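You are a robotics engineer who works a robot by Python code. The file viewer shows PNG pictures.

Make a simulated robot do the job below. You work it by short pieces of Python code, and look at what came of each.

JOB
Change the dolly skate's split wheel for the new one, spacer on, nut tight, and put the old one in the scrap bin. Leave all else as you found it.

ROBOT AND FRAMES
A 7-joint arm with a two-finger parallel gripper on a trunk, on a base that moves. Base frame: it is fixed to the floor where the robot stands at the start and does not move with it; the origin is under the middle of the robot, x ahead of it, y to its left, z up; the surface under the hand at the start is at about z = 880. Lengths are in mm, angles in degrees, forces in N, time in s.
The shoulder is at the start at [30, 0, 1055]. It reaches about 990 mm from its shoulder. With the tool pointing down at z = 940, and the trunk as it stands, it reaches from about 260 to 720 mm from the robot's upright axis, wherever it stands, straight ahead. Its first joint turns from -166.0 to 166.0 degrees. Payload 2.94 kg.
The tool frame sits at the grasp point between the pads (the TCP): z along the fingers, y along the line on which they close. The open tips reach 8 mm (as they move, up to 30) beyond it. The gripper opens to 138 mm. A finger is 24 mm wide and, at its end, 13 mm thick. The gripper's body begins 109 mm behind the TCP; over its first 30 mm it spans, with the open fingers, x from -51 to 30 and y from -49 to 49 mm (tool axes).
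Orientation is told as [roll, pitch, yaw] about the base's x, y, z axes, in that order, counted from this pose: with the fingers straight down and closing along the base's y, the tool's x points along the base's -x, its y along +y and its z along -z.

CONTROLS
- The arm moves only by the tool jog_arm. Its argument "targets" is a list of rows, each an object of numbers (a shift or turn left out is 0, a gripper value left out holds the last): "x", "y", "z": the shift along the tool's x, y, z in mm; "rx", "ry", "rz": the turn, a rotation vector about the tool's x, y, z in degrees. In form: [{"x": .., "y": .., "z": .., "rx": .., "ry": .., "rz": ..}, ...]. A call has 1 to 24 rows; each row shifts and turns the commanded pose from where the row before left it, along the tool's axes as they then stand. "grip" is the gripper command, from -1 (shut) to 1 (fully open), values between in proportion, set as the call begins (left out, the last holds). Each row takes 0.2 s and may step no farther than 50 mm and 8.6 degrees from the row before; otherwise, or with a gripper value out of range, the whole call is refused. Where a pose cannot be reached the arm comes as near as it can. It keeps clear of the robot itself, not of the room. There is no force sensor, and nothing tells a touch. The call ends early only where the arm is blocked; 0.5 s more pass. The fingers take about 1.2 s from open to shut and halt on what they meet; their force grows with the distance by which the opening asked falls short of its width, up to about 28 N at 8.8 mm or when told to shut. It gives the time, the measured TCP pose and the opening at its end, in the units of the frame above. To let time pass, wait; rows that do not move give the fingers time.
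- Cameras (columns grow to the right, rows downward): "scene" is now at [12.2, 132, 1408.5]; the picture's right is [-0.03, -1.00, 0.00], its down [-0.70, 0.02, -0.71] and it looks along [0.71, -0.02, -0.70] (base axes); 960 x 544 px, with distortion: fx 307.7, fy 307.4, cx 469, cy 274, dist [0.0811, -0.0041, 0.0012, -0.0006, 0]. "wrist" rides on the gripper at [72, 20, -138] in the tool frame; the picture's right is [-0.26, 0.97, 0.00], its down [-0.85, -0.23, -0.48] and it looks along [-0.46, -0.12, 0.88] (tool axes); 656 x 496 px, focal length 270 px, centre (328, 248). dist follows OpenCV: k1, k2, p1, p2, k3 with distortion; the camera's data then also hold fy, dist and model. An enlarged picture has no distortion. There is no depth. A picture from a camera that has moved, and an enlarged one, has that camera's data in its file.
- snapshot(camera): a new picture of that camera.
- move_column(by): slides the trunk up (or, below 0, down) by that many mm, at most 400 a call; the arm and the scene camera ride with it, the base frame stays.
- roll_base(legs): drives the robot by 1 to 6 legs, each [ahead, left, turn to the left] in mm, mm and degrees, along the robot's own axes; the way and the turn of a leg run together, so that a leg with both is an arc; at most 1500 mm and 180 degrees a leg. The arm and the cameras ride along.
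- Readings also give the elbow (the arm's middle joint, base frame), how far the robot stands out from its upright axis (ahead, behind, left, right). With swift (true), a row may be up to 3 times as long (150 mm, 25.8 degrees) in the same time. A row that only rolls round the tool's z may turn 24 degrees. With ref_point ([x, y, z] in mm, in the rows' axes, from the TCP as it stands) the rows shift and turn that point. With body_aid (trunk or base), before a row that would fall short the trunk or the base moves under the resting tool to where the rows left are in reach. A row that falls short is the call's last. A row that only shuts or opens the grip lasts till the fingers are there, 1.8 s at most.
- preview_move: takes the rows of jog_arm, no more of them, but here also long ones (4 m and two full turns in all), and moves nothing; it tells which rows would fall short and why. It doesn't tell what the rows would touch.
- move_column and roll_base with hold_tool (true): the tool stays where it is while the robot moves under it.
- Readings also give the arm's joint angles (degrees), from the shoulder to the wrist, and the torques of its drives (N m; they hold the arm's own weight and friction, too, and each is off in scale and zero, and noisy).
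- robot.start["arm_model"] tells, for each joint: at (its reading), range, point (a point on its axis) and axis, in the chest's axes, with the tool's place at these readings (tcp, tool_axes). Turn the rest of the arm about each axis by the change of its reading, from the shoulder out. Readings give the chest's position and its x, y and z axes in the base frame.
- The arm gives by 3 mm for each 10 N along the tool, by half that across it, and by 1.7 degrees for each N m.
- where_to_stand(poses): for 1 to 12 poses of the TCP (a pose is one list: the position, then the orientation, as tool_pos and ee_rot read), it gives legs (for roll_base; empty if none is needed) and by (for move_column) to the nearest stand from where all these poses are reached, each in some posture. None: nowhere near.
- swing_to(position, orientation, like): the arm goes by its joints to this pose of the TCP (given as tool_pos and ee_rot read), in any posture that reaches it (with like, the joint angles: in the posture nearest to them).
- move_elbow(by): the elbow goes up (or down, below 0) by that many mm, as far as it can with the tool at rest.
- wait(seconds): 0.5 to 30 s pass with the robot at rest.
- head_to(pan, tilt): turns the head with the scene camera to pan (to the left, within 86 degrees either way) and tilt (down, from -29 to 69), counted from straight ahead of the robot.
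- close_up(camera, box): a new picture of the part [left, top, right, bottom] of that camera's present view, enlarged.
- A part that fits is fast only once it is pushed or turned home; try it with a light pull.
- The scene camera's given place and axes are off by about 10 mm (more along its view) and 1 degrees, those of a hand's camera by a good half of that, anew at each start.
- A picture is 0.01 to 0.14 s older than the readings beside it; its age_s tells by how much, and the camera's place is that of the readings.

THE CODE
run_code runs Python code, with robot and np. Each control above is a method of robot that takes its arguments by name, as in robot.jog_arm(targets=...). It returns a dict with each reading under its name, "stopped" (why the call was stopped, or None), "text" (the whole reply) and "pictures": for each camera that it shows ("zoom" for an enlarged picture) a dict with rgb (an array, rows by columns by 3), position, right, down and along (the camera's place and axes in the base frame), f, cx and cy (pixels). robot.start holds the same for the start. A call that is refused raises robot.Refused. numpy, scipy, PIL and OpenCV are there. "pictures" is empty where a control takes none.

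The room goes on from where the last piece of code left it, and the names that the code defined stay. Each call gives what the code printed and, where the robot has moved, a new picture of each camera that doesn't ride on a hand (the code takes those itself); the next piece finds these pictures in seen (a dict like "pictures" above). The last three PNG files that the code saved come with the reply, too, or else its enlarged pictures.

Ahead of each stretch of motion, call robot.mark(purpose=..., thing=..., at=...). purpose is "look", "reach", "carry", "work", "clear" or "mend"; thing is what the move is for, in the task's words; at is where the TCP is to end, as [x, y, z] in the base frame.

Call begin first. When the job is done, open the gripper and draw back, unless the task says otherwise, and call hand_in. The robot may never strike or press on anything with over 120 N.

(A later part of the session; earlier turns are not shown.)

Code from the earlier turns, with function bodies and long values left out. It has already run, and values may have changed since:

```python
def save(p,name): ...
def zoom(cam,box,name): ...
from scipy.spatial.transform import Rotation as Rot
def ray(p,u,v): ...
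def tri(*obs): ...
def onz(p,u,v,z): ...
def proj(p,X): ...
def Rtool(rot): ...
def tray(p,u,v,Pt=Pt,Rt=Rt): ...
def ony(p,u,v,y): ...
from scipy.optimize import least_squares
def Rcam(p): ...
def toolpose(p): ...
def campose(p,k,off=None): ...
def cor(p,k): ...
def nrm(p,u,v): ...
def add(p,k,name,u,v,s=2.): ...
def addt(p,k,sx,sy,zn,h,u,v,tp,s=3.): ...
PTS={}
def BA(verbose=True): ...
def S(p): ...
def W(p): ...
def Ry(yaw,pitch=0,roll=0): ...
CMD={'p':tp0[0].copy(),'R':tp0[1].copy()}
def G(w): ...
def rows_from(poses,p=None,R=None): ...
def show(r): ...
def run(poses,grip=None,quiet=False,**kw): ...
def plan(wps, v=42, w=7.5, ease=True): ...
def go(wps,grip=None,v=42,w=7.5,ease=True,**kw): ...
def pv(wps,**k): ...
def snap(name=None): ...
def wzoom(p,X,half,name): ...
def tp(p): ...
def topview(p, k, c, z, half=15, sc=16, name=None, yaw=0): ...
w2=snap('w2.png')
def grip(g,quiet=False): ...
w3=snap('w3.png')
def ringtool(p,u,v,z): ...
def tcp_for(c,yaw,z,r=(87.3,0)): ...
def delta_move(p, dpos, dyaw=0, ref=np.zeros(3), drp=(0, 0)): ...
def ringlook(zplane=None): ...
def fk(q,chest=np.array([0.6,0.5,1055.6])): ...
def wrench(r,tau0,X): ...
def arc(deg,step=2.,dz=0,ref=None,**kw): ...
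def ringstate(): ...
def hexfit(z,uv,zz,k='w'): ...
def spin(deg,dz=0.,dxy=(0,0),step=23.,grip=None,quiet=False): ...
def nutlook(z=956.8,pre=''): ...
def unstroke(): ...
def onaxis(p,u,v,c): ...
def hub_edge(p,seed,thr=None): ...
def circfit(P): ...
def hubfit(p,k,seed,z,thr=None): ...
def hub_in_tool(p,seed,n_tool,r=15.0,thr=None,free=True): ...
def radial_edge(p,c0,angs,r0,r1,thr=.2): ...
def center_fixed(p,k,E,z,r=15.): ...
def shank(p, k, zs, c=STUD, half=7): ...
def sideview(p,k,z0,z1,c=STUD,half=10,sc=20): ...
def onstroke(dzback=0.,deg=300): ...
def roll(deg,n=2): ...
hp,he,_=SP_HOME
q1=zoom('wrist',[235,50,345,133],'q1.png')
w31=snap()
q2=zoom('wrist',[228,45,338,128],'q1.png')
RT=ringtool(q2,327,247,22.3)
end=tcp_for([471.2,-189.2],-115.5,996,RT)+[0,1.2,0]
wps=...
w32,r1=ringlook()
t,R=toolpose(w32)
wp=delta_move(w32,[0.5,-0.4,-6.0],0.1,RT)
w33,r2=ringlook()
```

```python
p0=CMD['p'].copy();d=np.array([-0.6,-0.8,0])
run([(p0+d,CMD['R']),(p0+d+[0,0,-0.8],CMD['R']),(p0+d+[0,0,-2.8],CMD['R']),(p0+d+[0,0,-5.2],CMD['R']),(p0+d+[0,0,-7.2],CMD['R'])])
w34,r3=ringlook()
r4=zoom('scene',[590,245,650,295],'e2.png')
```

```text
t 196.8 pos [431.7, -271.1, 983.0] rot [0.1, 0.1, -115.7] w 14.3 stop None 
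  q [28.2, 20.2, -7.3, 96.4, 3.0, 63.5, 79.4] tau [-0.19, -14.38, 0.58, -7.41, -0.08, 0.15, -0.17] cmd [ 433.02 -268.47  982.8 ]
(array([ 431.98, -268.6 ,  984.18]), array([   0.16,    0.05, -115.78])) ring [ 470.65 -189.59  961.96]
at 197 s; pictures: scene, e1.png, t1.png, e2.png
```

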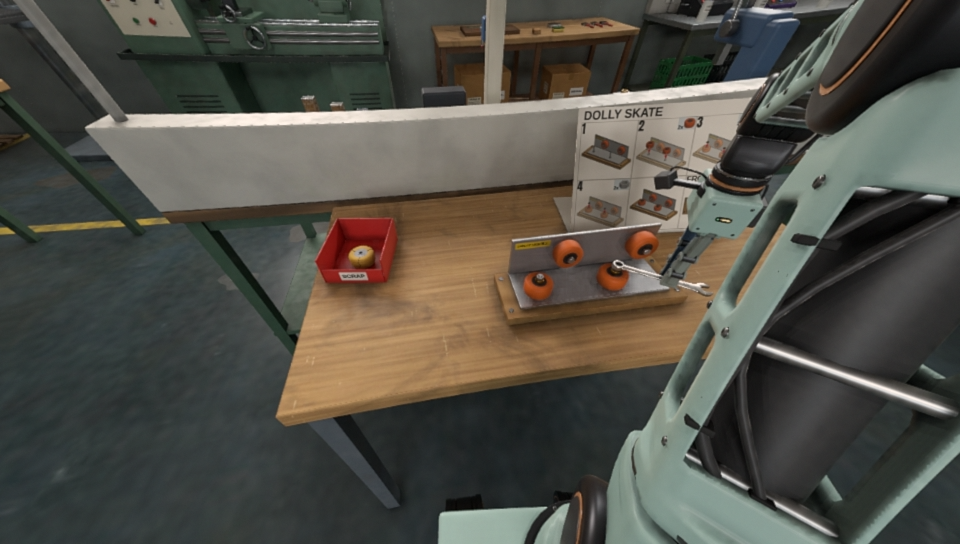

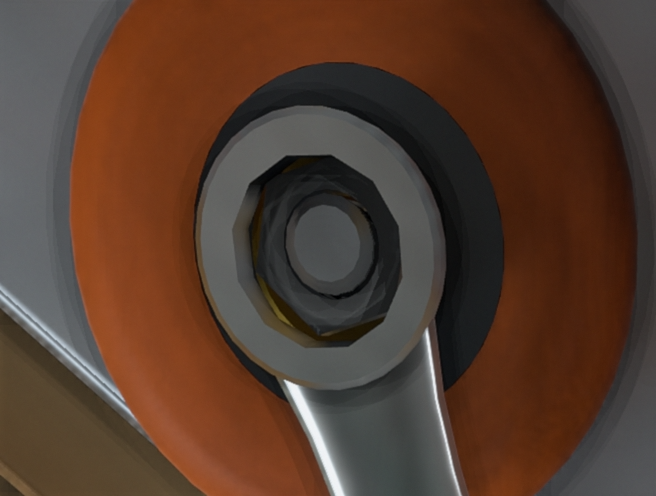

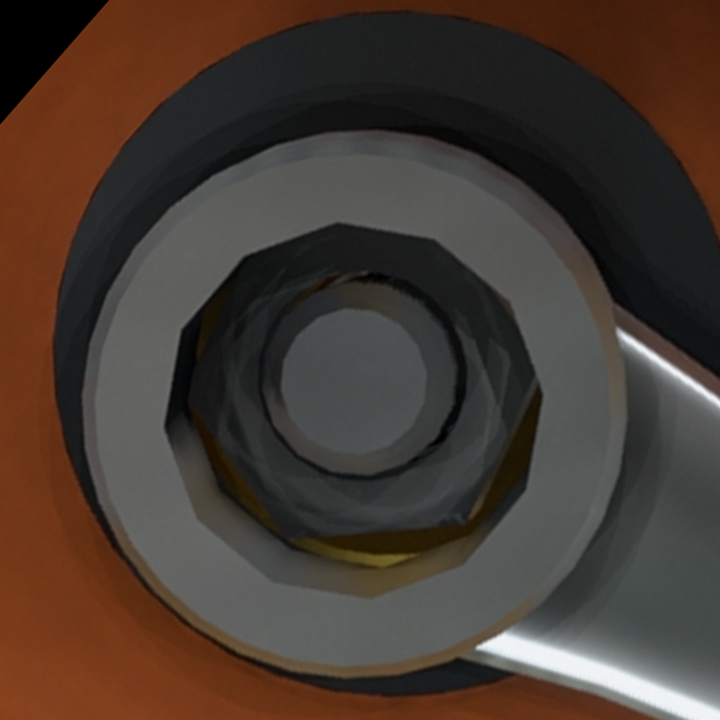

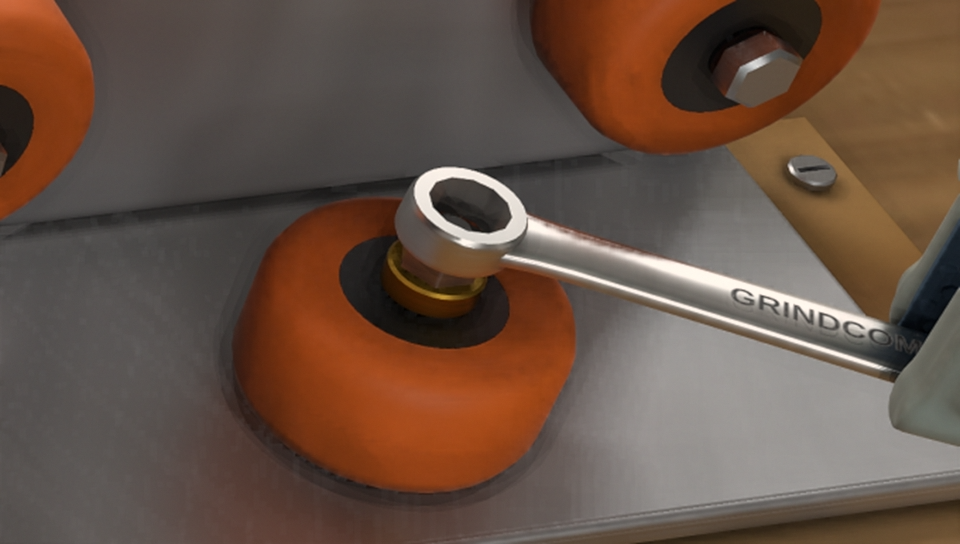

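```python
robot.mark(purpose='mend',thing='spanner on the nut',at=list(map(float,CMD['p']+[0.8,-1.2,0])))
run([(CMD['p']+[0.8,0.1,0],CMD['R'])])
w35,r5=ringlook()
r6=zoom('scene',[590,245,720,310],'e2.png')
```

```text
t 197.0 pos [431.7, -271.2, 982.8] rot [0.1, 0.1, -115.7] w 14.3 stop None 
  q [28.2, 20.2, -7.3, 96.4, 3.0, 63.5, 79.4] tau [-0.52, -14.63, 0.52, -7.61, -0.2, 0.21, -0.1] cmd [ 433.82 -268.37  982.8 ]
(array([ 431.95, -268.6 ,  984.09]), array([   0.15,    0.04, -115.78])) ring [ 470.61 -189.6   961.86]
at 197 s; pictures: scene, e1.png, t1.png, e2.png
```

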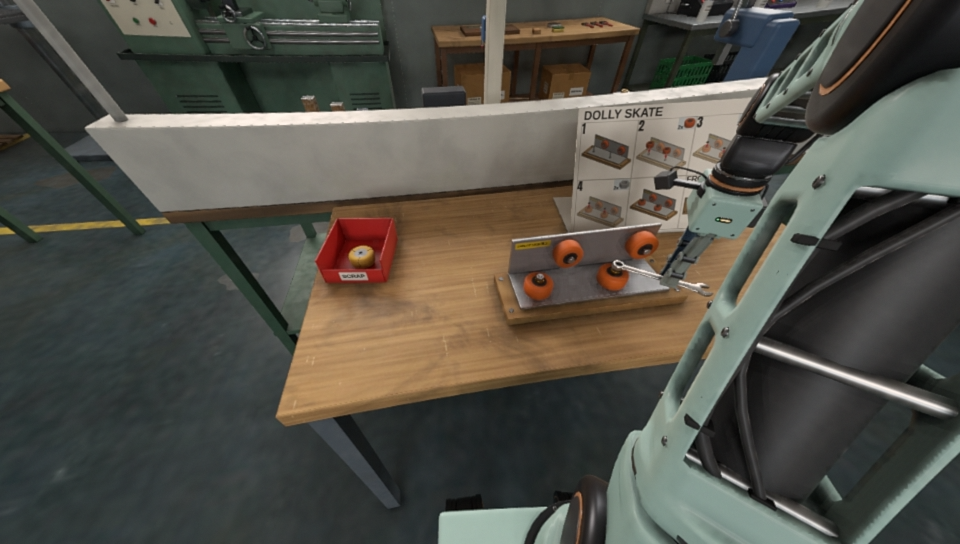

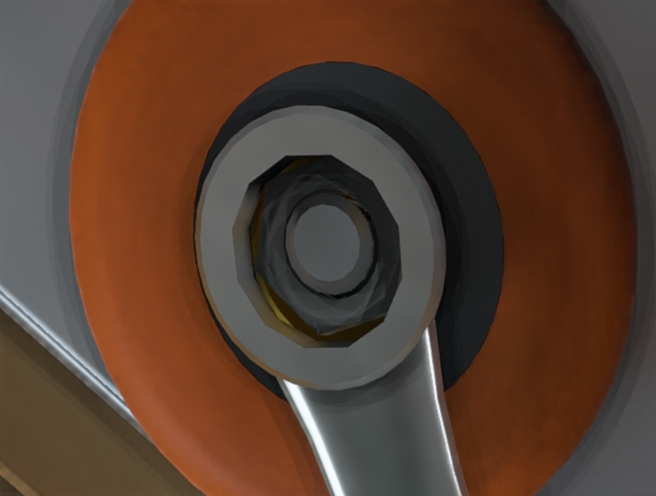

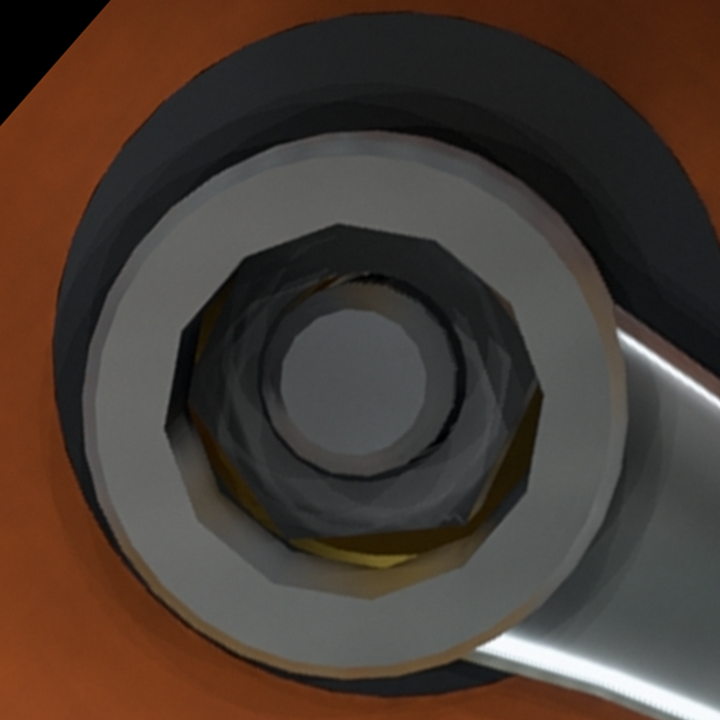

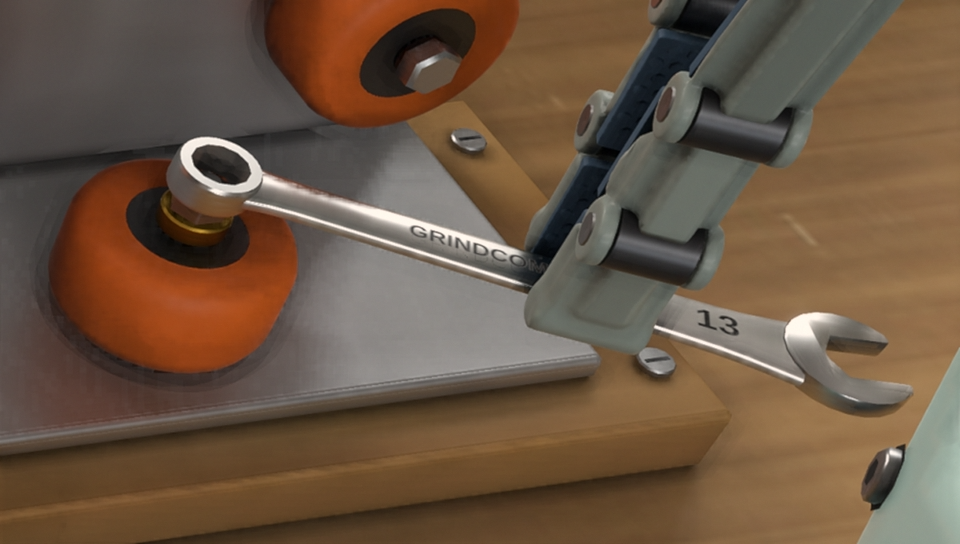

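```python
show(robot.wait(seconds=0.5))
w36,r7=ringlook()
r8=zoom('wrist',[290,240,400,323],'e3.png')
```

```text
t 197.5 pos [431.7, -271.2, 982.8] rot [0.1, 0.1, -115.7] w 14.3 stop None 
  q [28.2, 20.2, -7.3, 96.4, 2.9, 63.5, 79.4] tau [-0.4, -15.09, 0.52, -7.68, -0.17, 0.21, -0.12] cmd [ 433.82 -268.37  982.8 ]
(array([ 431.92, -268.66,  984.03]), array([   0.15,    0.02, -115.77])) ring [ 470.56 -189.66  961.75]
at 198 s; pictures: scene, e1.png, t1.png, e3.png
```

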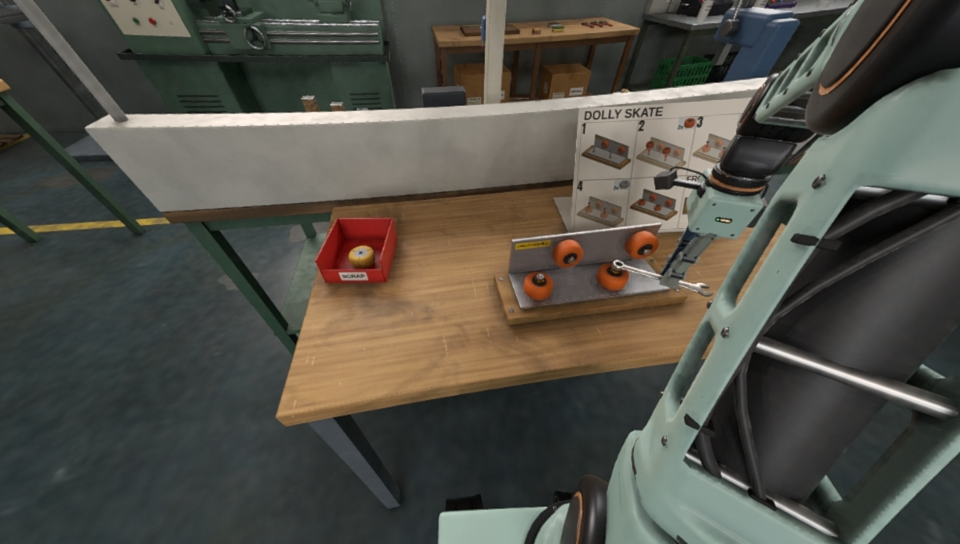

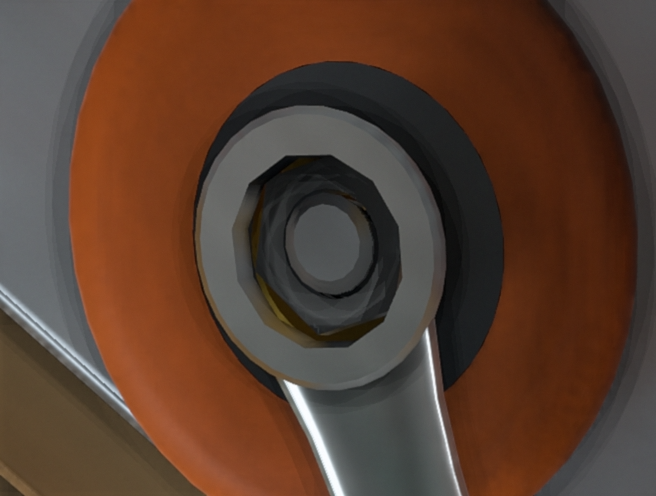

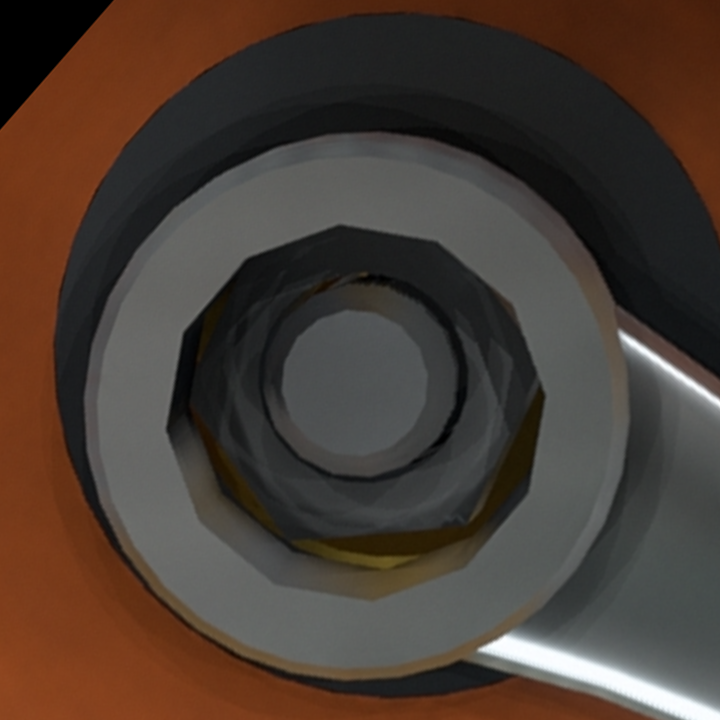

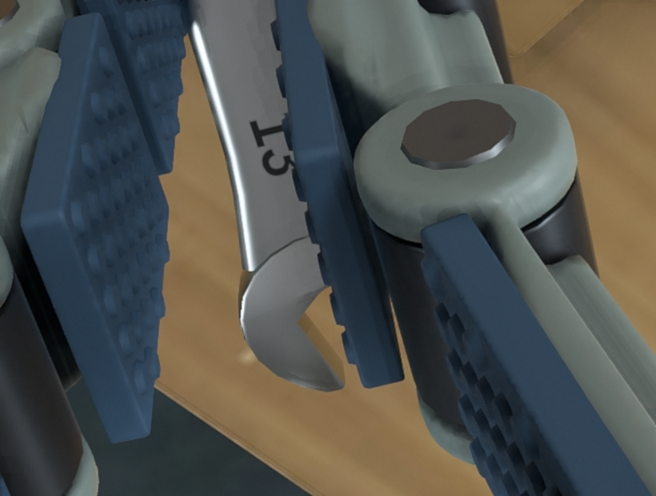

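```python
robot.mark(purpose='mend',thing='spanner on the nut',at=list(map(float,CMD['p']+[0,-1.2,3])))
run([(CMD['p']+[0,0,1.5],CMD['R']),(CMD['p']+[0,0,3.2],CMD['R'])])
w37,r9=ringlook()
r10=zoom('wrist',[290,240,400,323],'e3.png')
```

```text
t 198.3 pos [433.3, -269.9, 986.3] rot [0.2, -0.1, -115.6] w 14.3 stop None 
  q [28.0, 20.2, -7.3, 96.1, 2.7, 63.8, 79.6] tau [0.14, -16.16, 0.25, -8.21, -0.04, 0.02, -0.13] cmd [ 433.82 -268.37  986.  ]
(array([ 432.44, -269.63,  986.61]), array([   0.  ,   -0.17, -115.75])) ring [ 470.97 -190.66  964.05]
at 198 s; pictures: scene, e1.png, t1.png, e3.png
```

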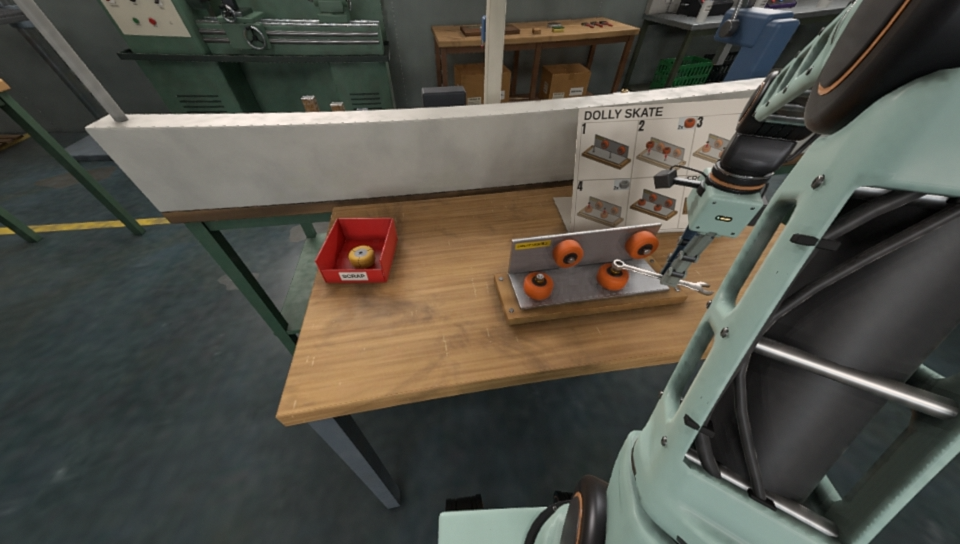

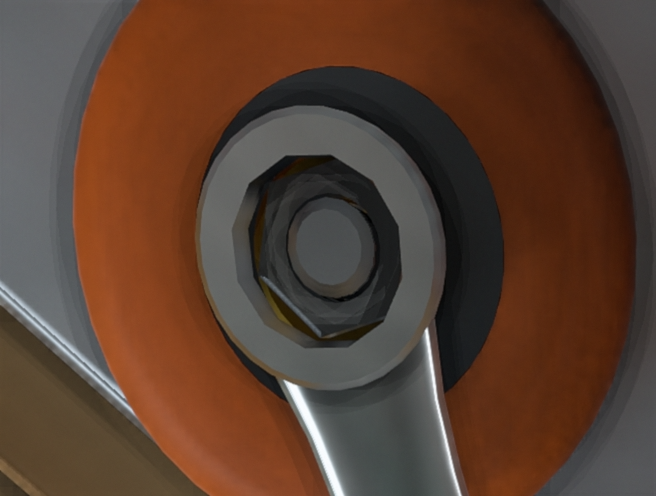

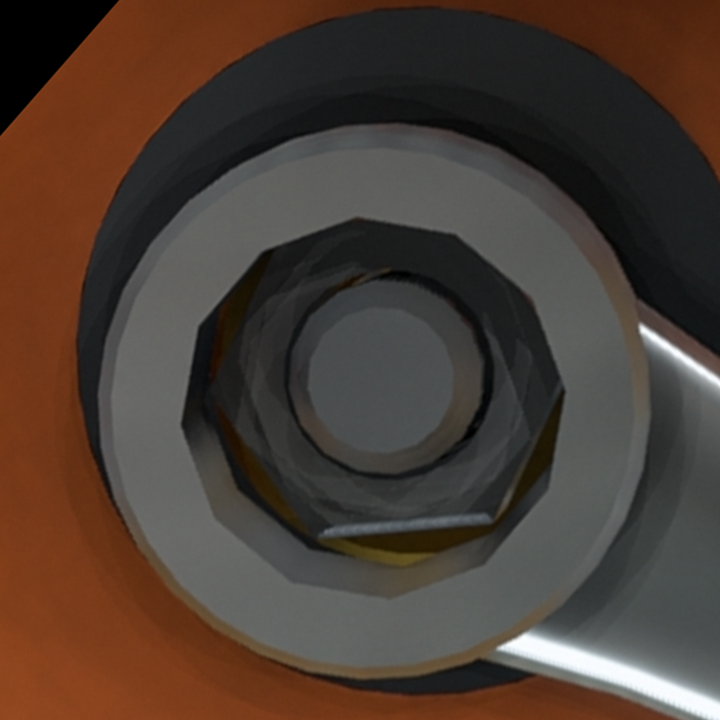

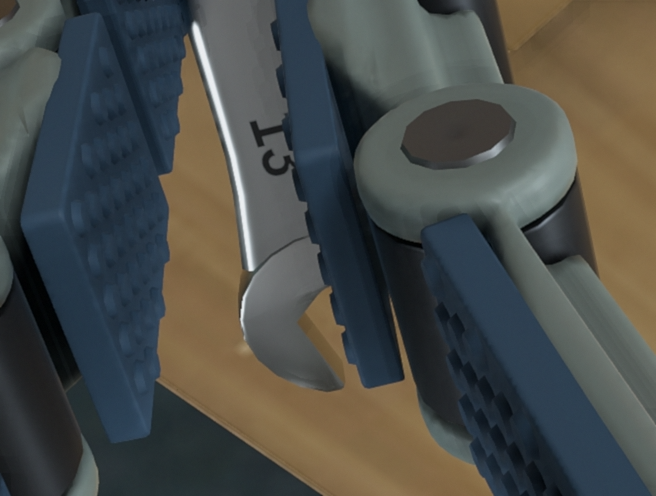

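```python
def ringedge(p,seed):
    pass
V0=[(295,155),(338,155),(381,180),(406,224),(409,272),(392,317),(357,342),(314,342),(274,315),(249,272),(244,224),(260,181)]
V1=[(287,156),(330,155),(373,180),(398,225),(401,276),(384,323),(348,347),(304,348),(264,320),(238,275),(233,226),(251,181)]
def fitring(p,V,rad=7.36):
    t,R=toolpose(p);q=W(p)
    def f(x):
        al=np.arcsin((22.3-x[2])/88.);Q=Rot.from_euler('y',al).as_matrix()
        a=x[3]+np.radians(30)*np.arange(12)
        P=x[:3]+(Q@np.c_[rad*np.cos(a),rad*np.sin(a),0*a].T).T
        return np.ravel([proj(q,t+R@X) for X in P])-np.ravel(V)
    s=least_squares(f,[88,0,21,0.]);return s.x[:3],np.degrees(s.x[3]),np.degrees(np.arcsin((22.3-s.x[2])/88.)),np.sqrt(np.mean(s.fun**2))
print(fitring(r2,V0),fitring(r9,V1))
t,R=toolpose(w37)
J=ringtool(r10,343,389,26);print(J)
t3,R3=toolpose(w2);print('jaw at first',R3.T@(PTS['jawA']-toolpose(w3)[0]))
for z in(26,28,30,32,34):print(ringtool(r10,343,389,z))
print('nut',onz(W(r9),333,247,956.6))
```

```text
(array([87.62,  0.52, 20.51]), np.float64(-0.20718121437167927), np.float64(1.165673385949591), np.float64(1.5166681537639546)) (array([87.34,  0.15, 16.74]), np.float64(0.21598584291524114), np.float64(3.6209987781913213), np.float64(1.3817526343588085))
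[-70.41  -1.99  26.  ]
jaw at first [-74.9   -2.54  28.42]
[-70.41  -1.99  26.  ]
[-72.11  -2.25  28.  ]
[-73.8   -2.51  30.  ]
[-75.5   -2.77  32.  ]
[-77.2   -3.04  34.  ]
nut [ 470.83 -190.13  956.6 ]
at 198 s; pictures: none, as the robot has not moved
```

```python
RT=ringtool(r9,317,251,18.5);print(RT)
RB=RT+9*np.array([np.sin(np.radians(2.4)),0,np.cos(np.radians(2.4))])
wp=delta_move(w37,[0.35,0.2,-0.7],0,RB,drp=(0,-2.4))
robot.mark(purpose='mend',thing='spanner on the nut',at=list(map(float,wp[0])))
go([wp],w=1.0,ease=False)
w38,r11=ringlook()
t,R=toolpose(w38);print('ring bottom',t+R@RB)
def ringnut(z,p):
    t,R=toolpose(p);return t+R@RT,t+R@RB
r12=zoom('scene',[590,245,650,295],'e2.png')
```

```text
[87.59 -0.09 18.5 ]
t 199.3 pos [433.3, -268.3, 989.4] rot [-0.1, -2.6, -115.6] w 14.3 stop None 
  q [26.2, 19.9, -7.7, 95.9, 0.1, 64.1, 82.1] tau [-0.53, -15.97, 0.03, -8.32, -0.21, 0.0, -0.04] cmd [ 434.7  -267.06  988.96]
(array([ 433.2 , -269.03,  989.96]), array([  -0.08,   -2.55, -115.75])) ring [ 470.75 -190.91  967.59]
ring bottom [ 470.73 -190.93  958.59]
at 199 s; pictures: scene, e1.png, t1.png, e2.png
```

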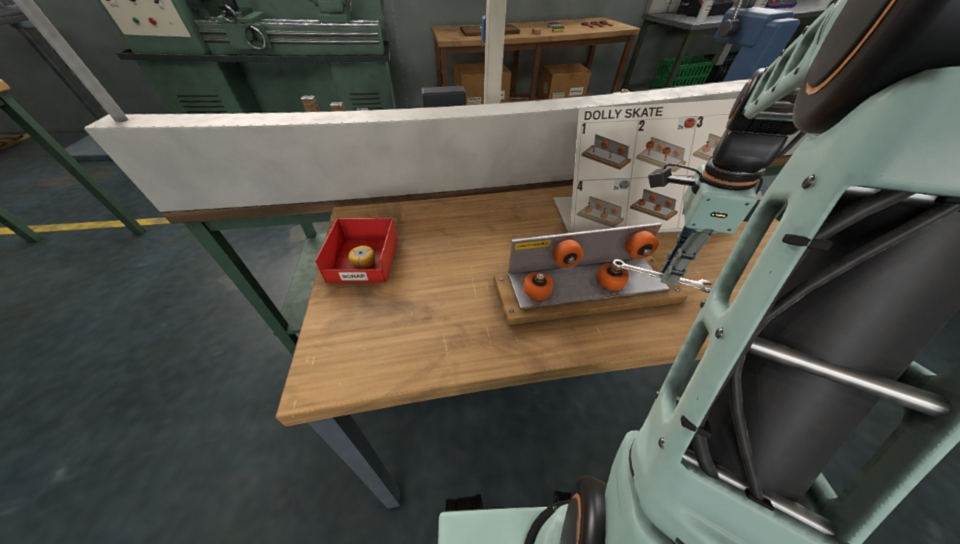

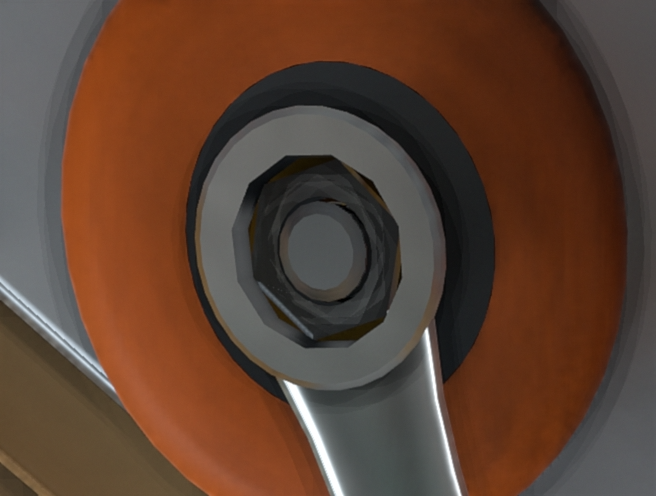

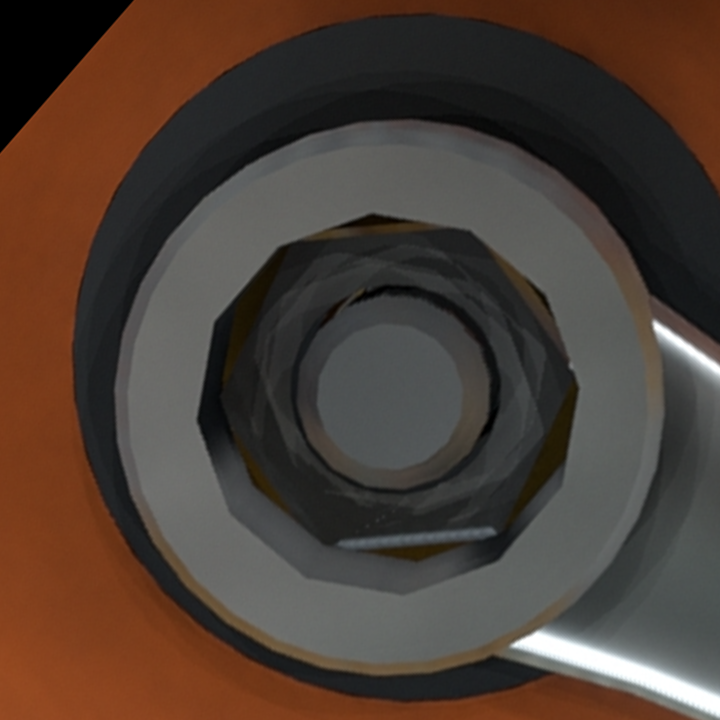

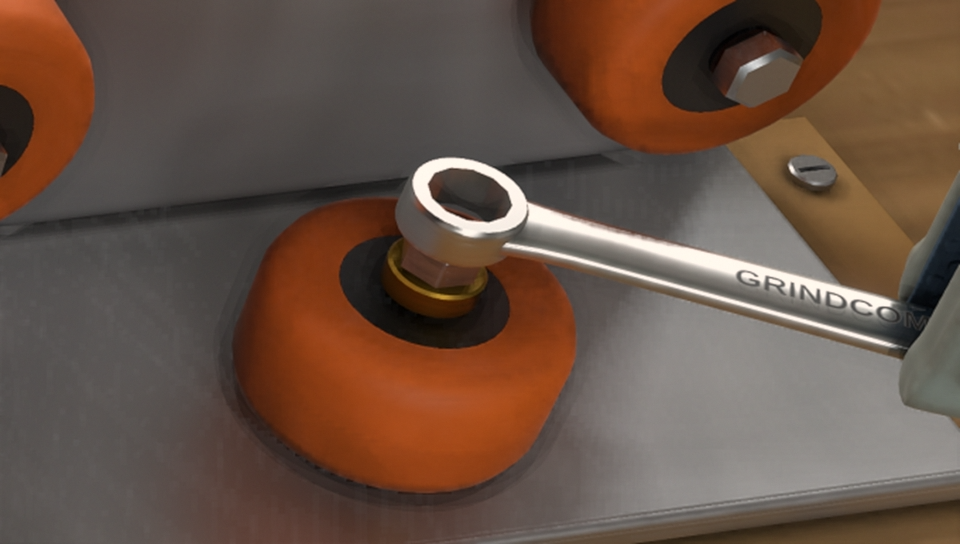

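```python
p0=CMD['p'].copy();d=np.array([-0.3,0.3,0])
robot.mark(purpose='work',thing='spanner on the nut',at=list(map(float,p0+[0,-1.2,-8.5])))
run([(p0+d+[0,0,-1.2],CMD['R']),(p0+d+[0,0,-2.6],CMD['R'])])
w39,r13=ringlook()
```

```text
t 200.0 pos [434.5, -268.1, 988.0] rot [0.0, -2.2, -115.6] w 14.3 stop None 
  q [26.3, 19.9, -7.7, 96.3, 0.5, 63.7, 82.0] tau [-0.2, -14.14, 0.52, -7.64, -0.2, -0.01, -0.13] cmd [ 434.4  -266.76  986.36]
(array([ 432.58, -267.77,  988.44]), array([   0.05,   -2.19, -115.81])) ring [ 470.3  -189.57  966.6 ]
at 200 s; pictures: scene, e1.png, t1.png
```

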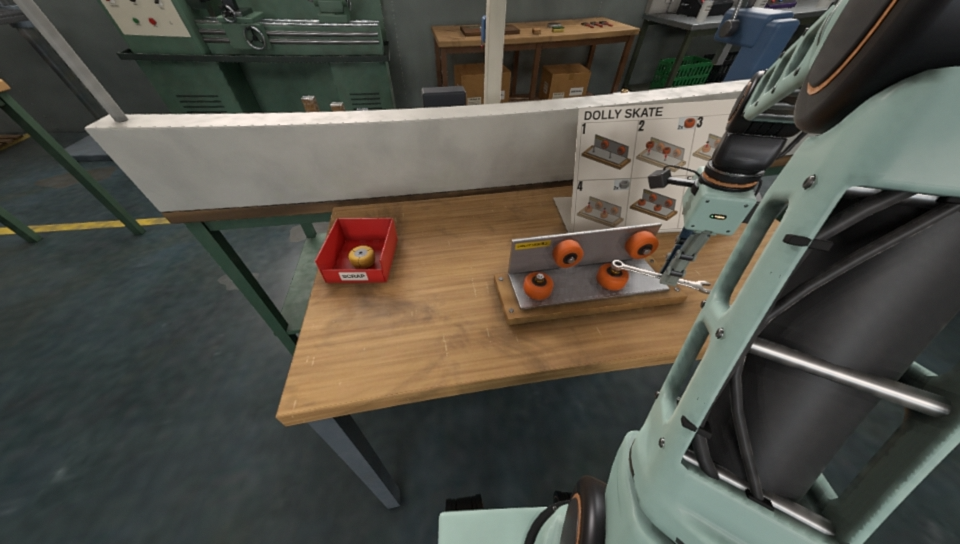

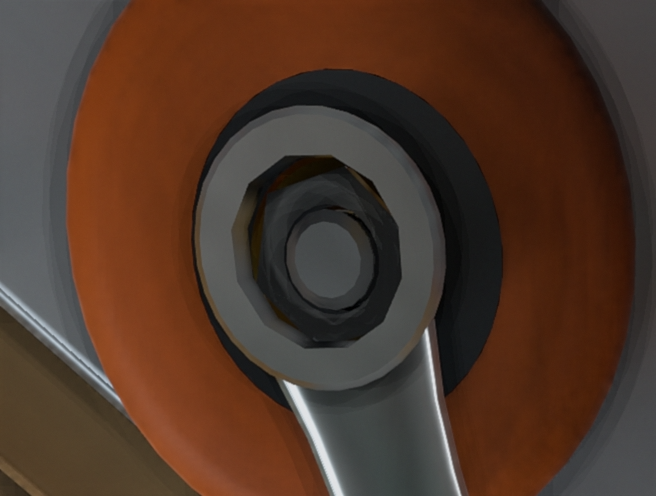

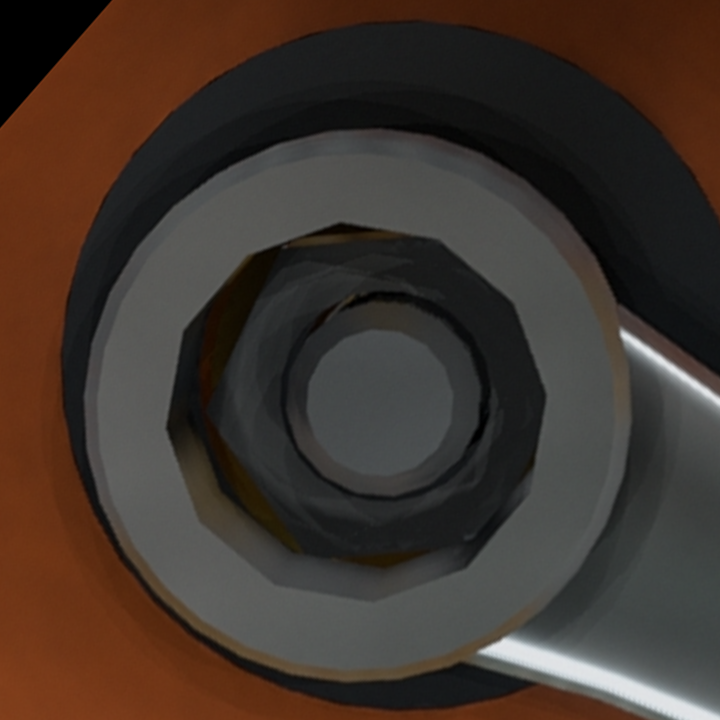

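```python
p0=CMD['p'].copy()
run([(p0+[0,-0.5,-0.2],CMD['R']),(p0+[0,-0.9,-0.5],CMD['R']),(p0+[0,-1.0,-1.0],CMD['R'])])
w40,r14=ringlook()
r15=zoom('scene',[590,245,650,295],'e2.png')
```

```text
t 200.7 pos [434.5, -269.9, 986.7] rot [0.0, -2.2, -115.6] w 14.3 stop None 
  q [26.4, 20.1, -7.7, 96.2, 0.5, 63.6, 81.8] tau [-0.06, -14.67, -0.07, -8.0, -0.44, -0.09, -0.04] cmd [ 434.4  -267.76  985.36]
(array([ 433.08, -267.68,  986.58]), array([  -0.05,   -2.2 , -115.69])) ring [ 470.62 -189.4   964.74]
at 201 s; pictures: scene, e1.png, t1.png, e2.png
```

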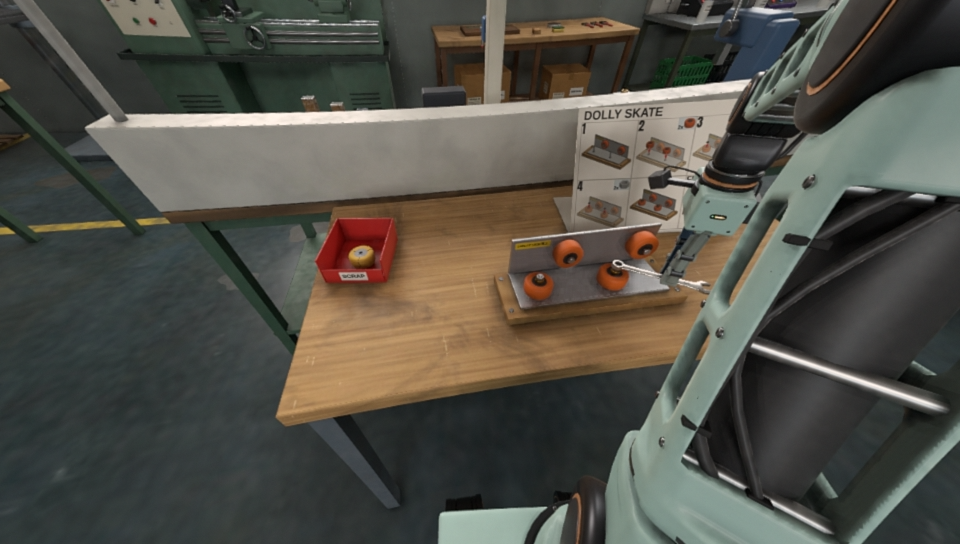

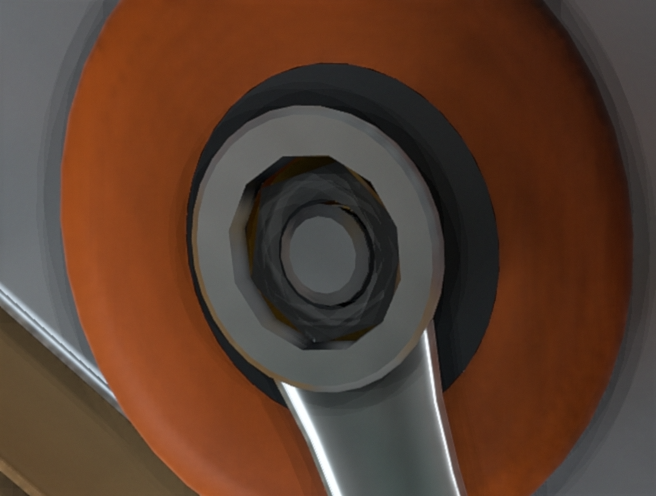

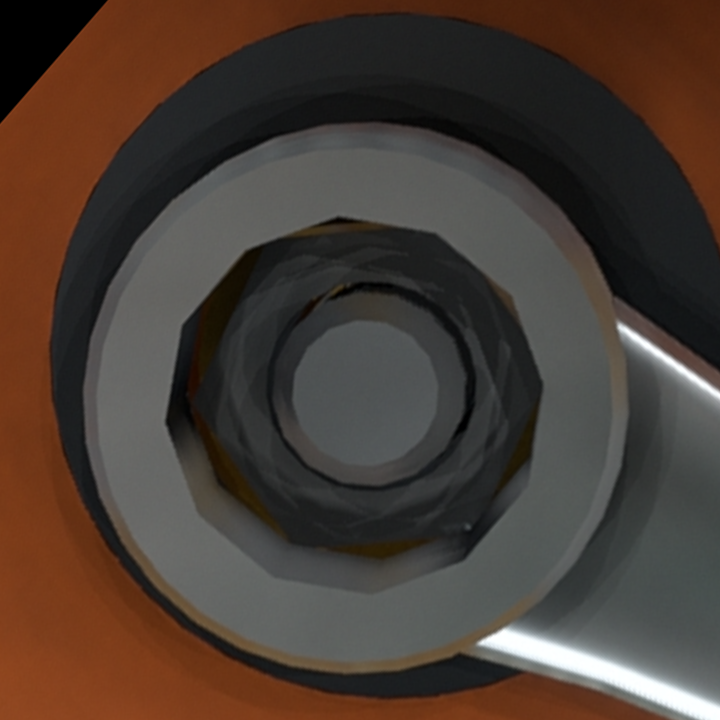

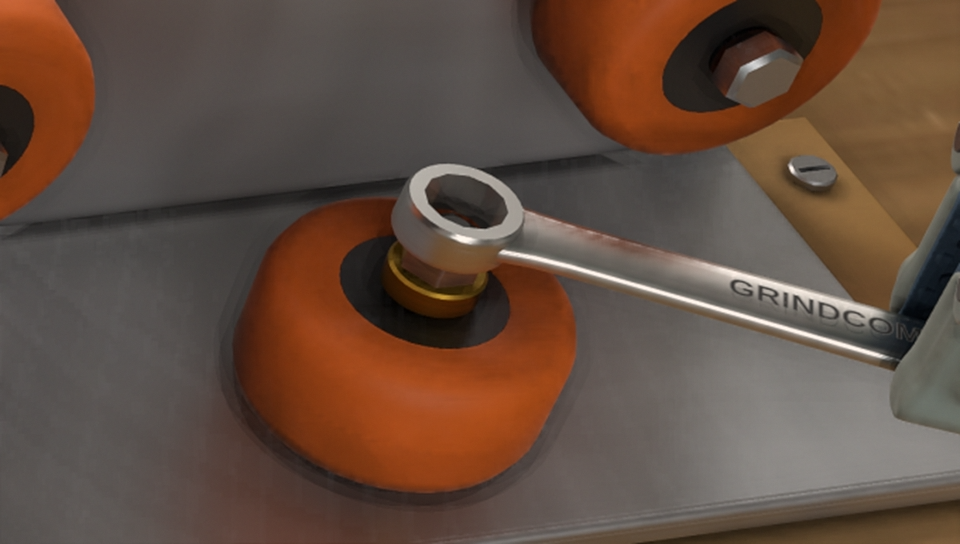

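```python
V2=[(284,156),(328,156),(371,180),(396,226),(399,278),(382,325),(346,349),(302,350),(261,321),(235,276),(230,226),(248,181)]
ff=fitring(r14,V2);print(ff)
zt=ff[0][2]+1.8;al=np.degrees(np.arcsin((22.3-zt)/88));RT=ringtool(r14,314.5,252,zt);print(RT,al)
RB=RT+9*np.array([np.sin(np.radians(al)),0,np.cos(np.radians(al))])
c=CMD['p']+CMD['R']@RB;e0=CMD['e'].copy();poses=[]
dp=-(al+0.2)-e0[1]
for f,dz in[(0,1.5),(.1,2.6),(.3,2.8),(.55,2.8),(.8,2.8),(.95,2.8),(1,2.8)]:
    e=e0+[0,dp*min(1,f*3),-30.8*f];R=Rtool(e);poses.append((c+[0,0,dz]-R@RB,R))
robot.mark(purpose='mend',thing='spanner on the nut',at=list(map(float,poses[-1][0])))
run(poses);CMD['e']=e
w41,r16=ringlook()
t,R=toolpose(w41);print('ring bottom',t+R@RB)
```

```text
(array([87.21,  0.1 , 15.37]), np.float64(0.4128135801213392), np.float64(4.519026265861594), np.float64(1.5251167065317395))
[87.47 -0.16 17.17] 3.344281909645889
t 202.5 pos [399.0, -238.4, 989.4] rot [-0.2, -3.9, -146.3] w 14.3 stop None 
  q [19.8, 14.6, -12.9, 103.6, -0.2, 63.8, 114.1] tau [-0.04, -13.54, 0.2, -8.5, -0.21, 0.23, -0.13] cmd [ 399.95 -237.35  989.89]
(array([ 400.52, -238.02,  990.04]), array([  -0.09,   -3.82, -146.39])) ring [ 472.15 -190.19  967.08]
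ring bottom [ 472.08 -190.22  958.08]
at 202 s; pictures: scene, e1.png, t1.png
```

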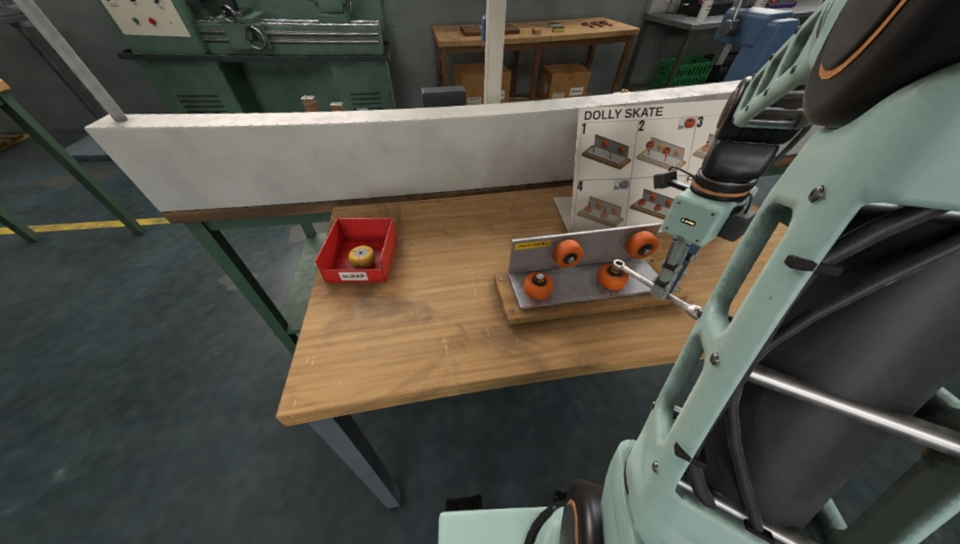

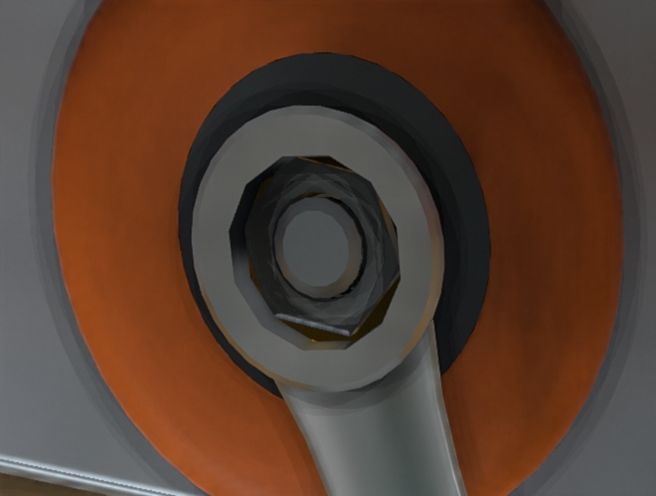

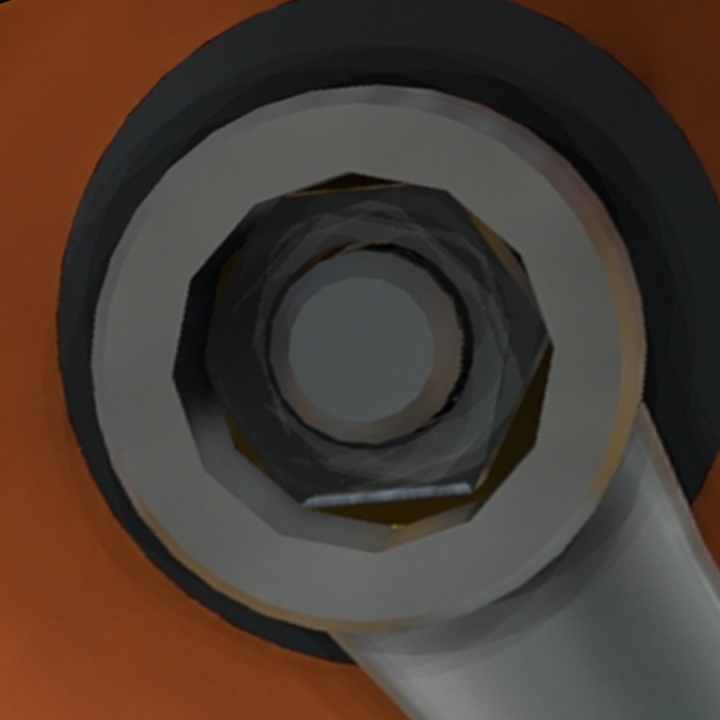

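```python
p0=CMD['p'].copy();d=np.array([-0.2,0.5,0])
robot.mark(purpose='work',thing='spanner on the nut',at=list(map(float,p0+[0,-1.2,-8.5])))
run([(p0+d+[0,0,-1.2],CMD['R']),(p0+d+[0,0,-2.8],CMD['R'])])
w42,r17=ringlook()
r18=zoom('scene',[590,245,650,295],'e2.png')
```

```text
t 203.1 pos [399.7, -239.0, 988.0] rot [-0.1, -3.6, -146.4] w 14.3 stop None 
  q [19.9, 14.7, -12.9, 103.8, 0.0, 63.3, 113.8] tau [0.24, -13.62, 0.34, -7.67, -0.24, 0.06, -0.11] cmd [ 399.75 -236.85  987.09]
(array([ 398.68, -238.47,  987.66]), array([  -0.02,   -3.64, -146.36])) ring [ 470.35 -190.57  964.97]
at 203 s; pictures: scene, e1.png, t1.png, e2.png
```

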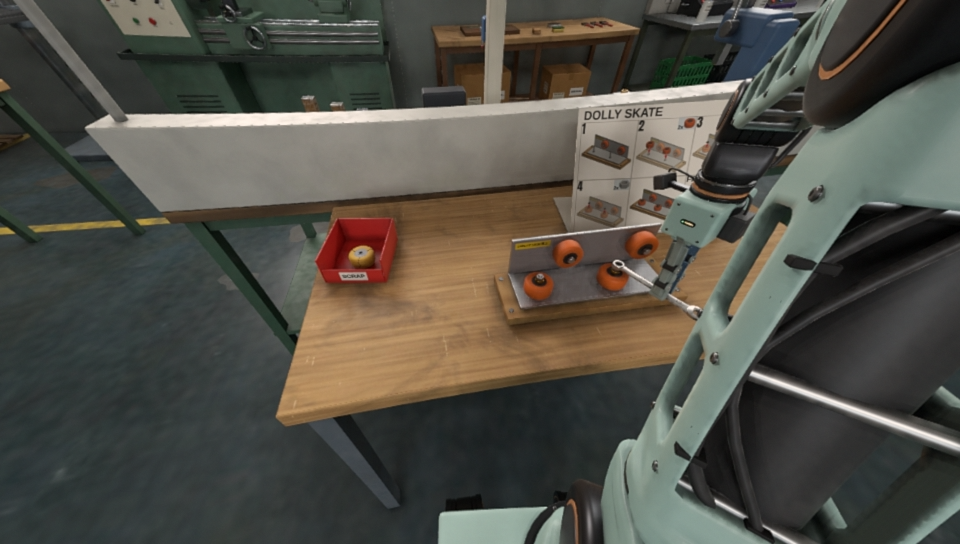

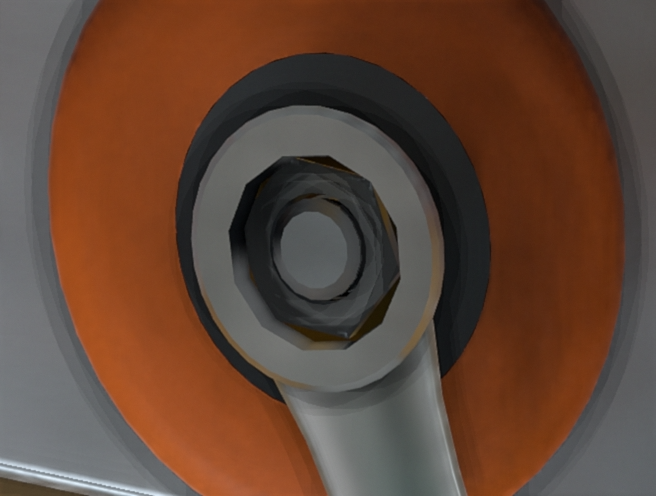

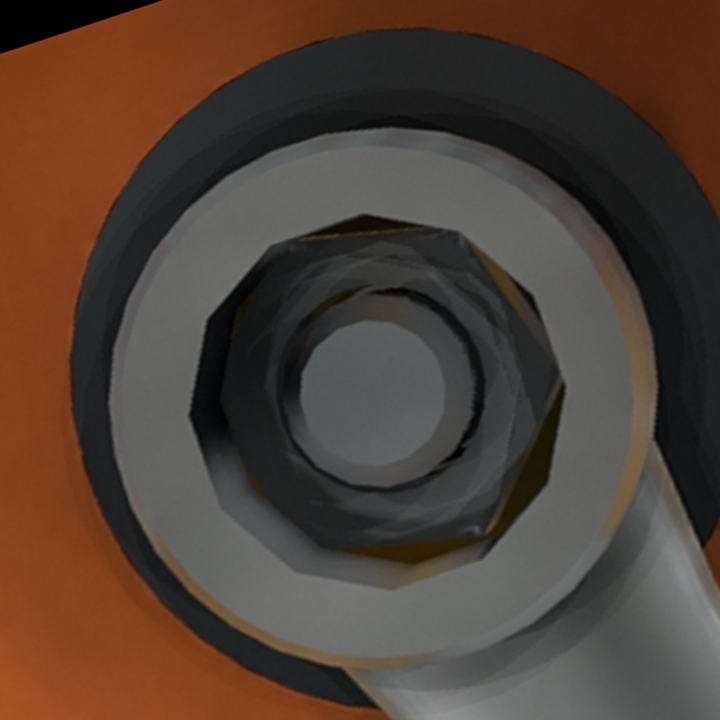

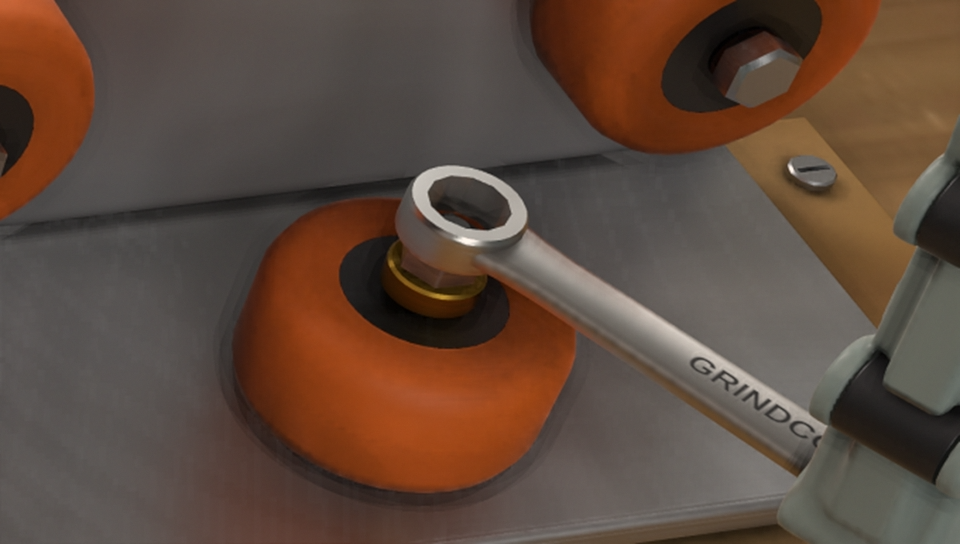

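```python
p0=CMD['p'].copy()
run([(p0+[0,0.6,0],CMD['R']),(p0+[0,1.0,-0.2],CMD['R']),(p0+[0,1.0,-0.8],CMD['R'])])
w43,r19=ringlook()
r20=zoom('scene',[590,245,650,295],'e2.png')
```

```text
t 203.7 pos [398.1, -237.7, 986.7] rot [-0.1, -3.6, -146.4] w 14.3 stop None 
  q [19.8, 14.7, -12.9, 104.1, 0.0, 63.1, 113.9] tau [-0.29, -13.4, 0.25, -8.52, -0.14, 0.2, -0.09] cmd [ 399.75 -235.85  986.29]
(array([ 398.36, -237.92,  987.52]), array([  -0.08,   -3.67, -146.34])) ring [ 470.   -190.    964.79]
at 204 s; pictures: scene, e1.png, t1.png, e2.png
```

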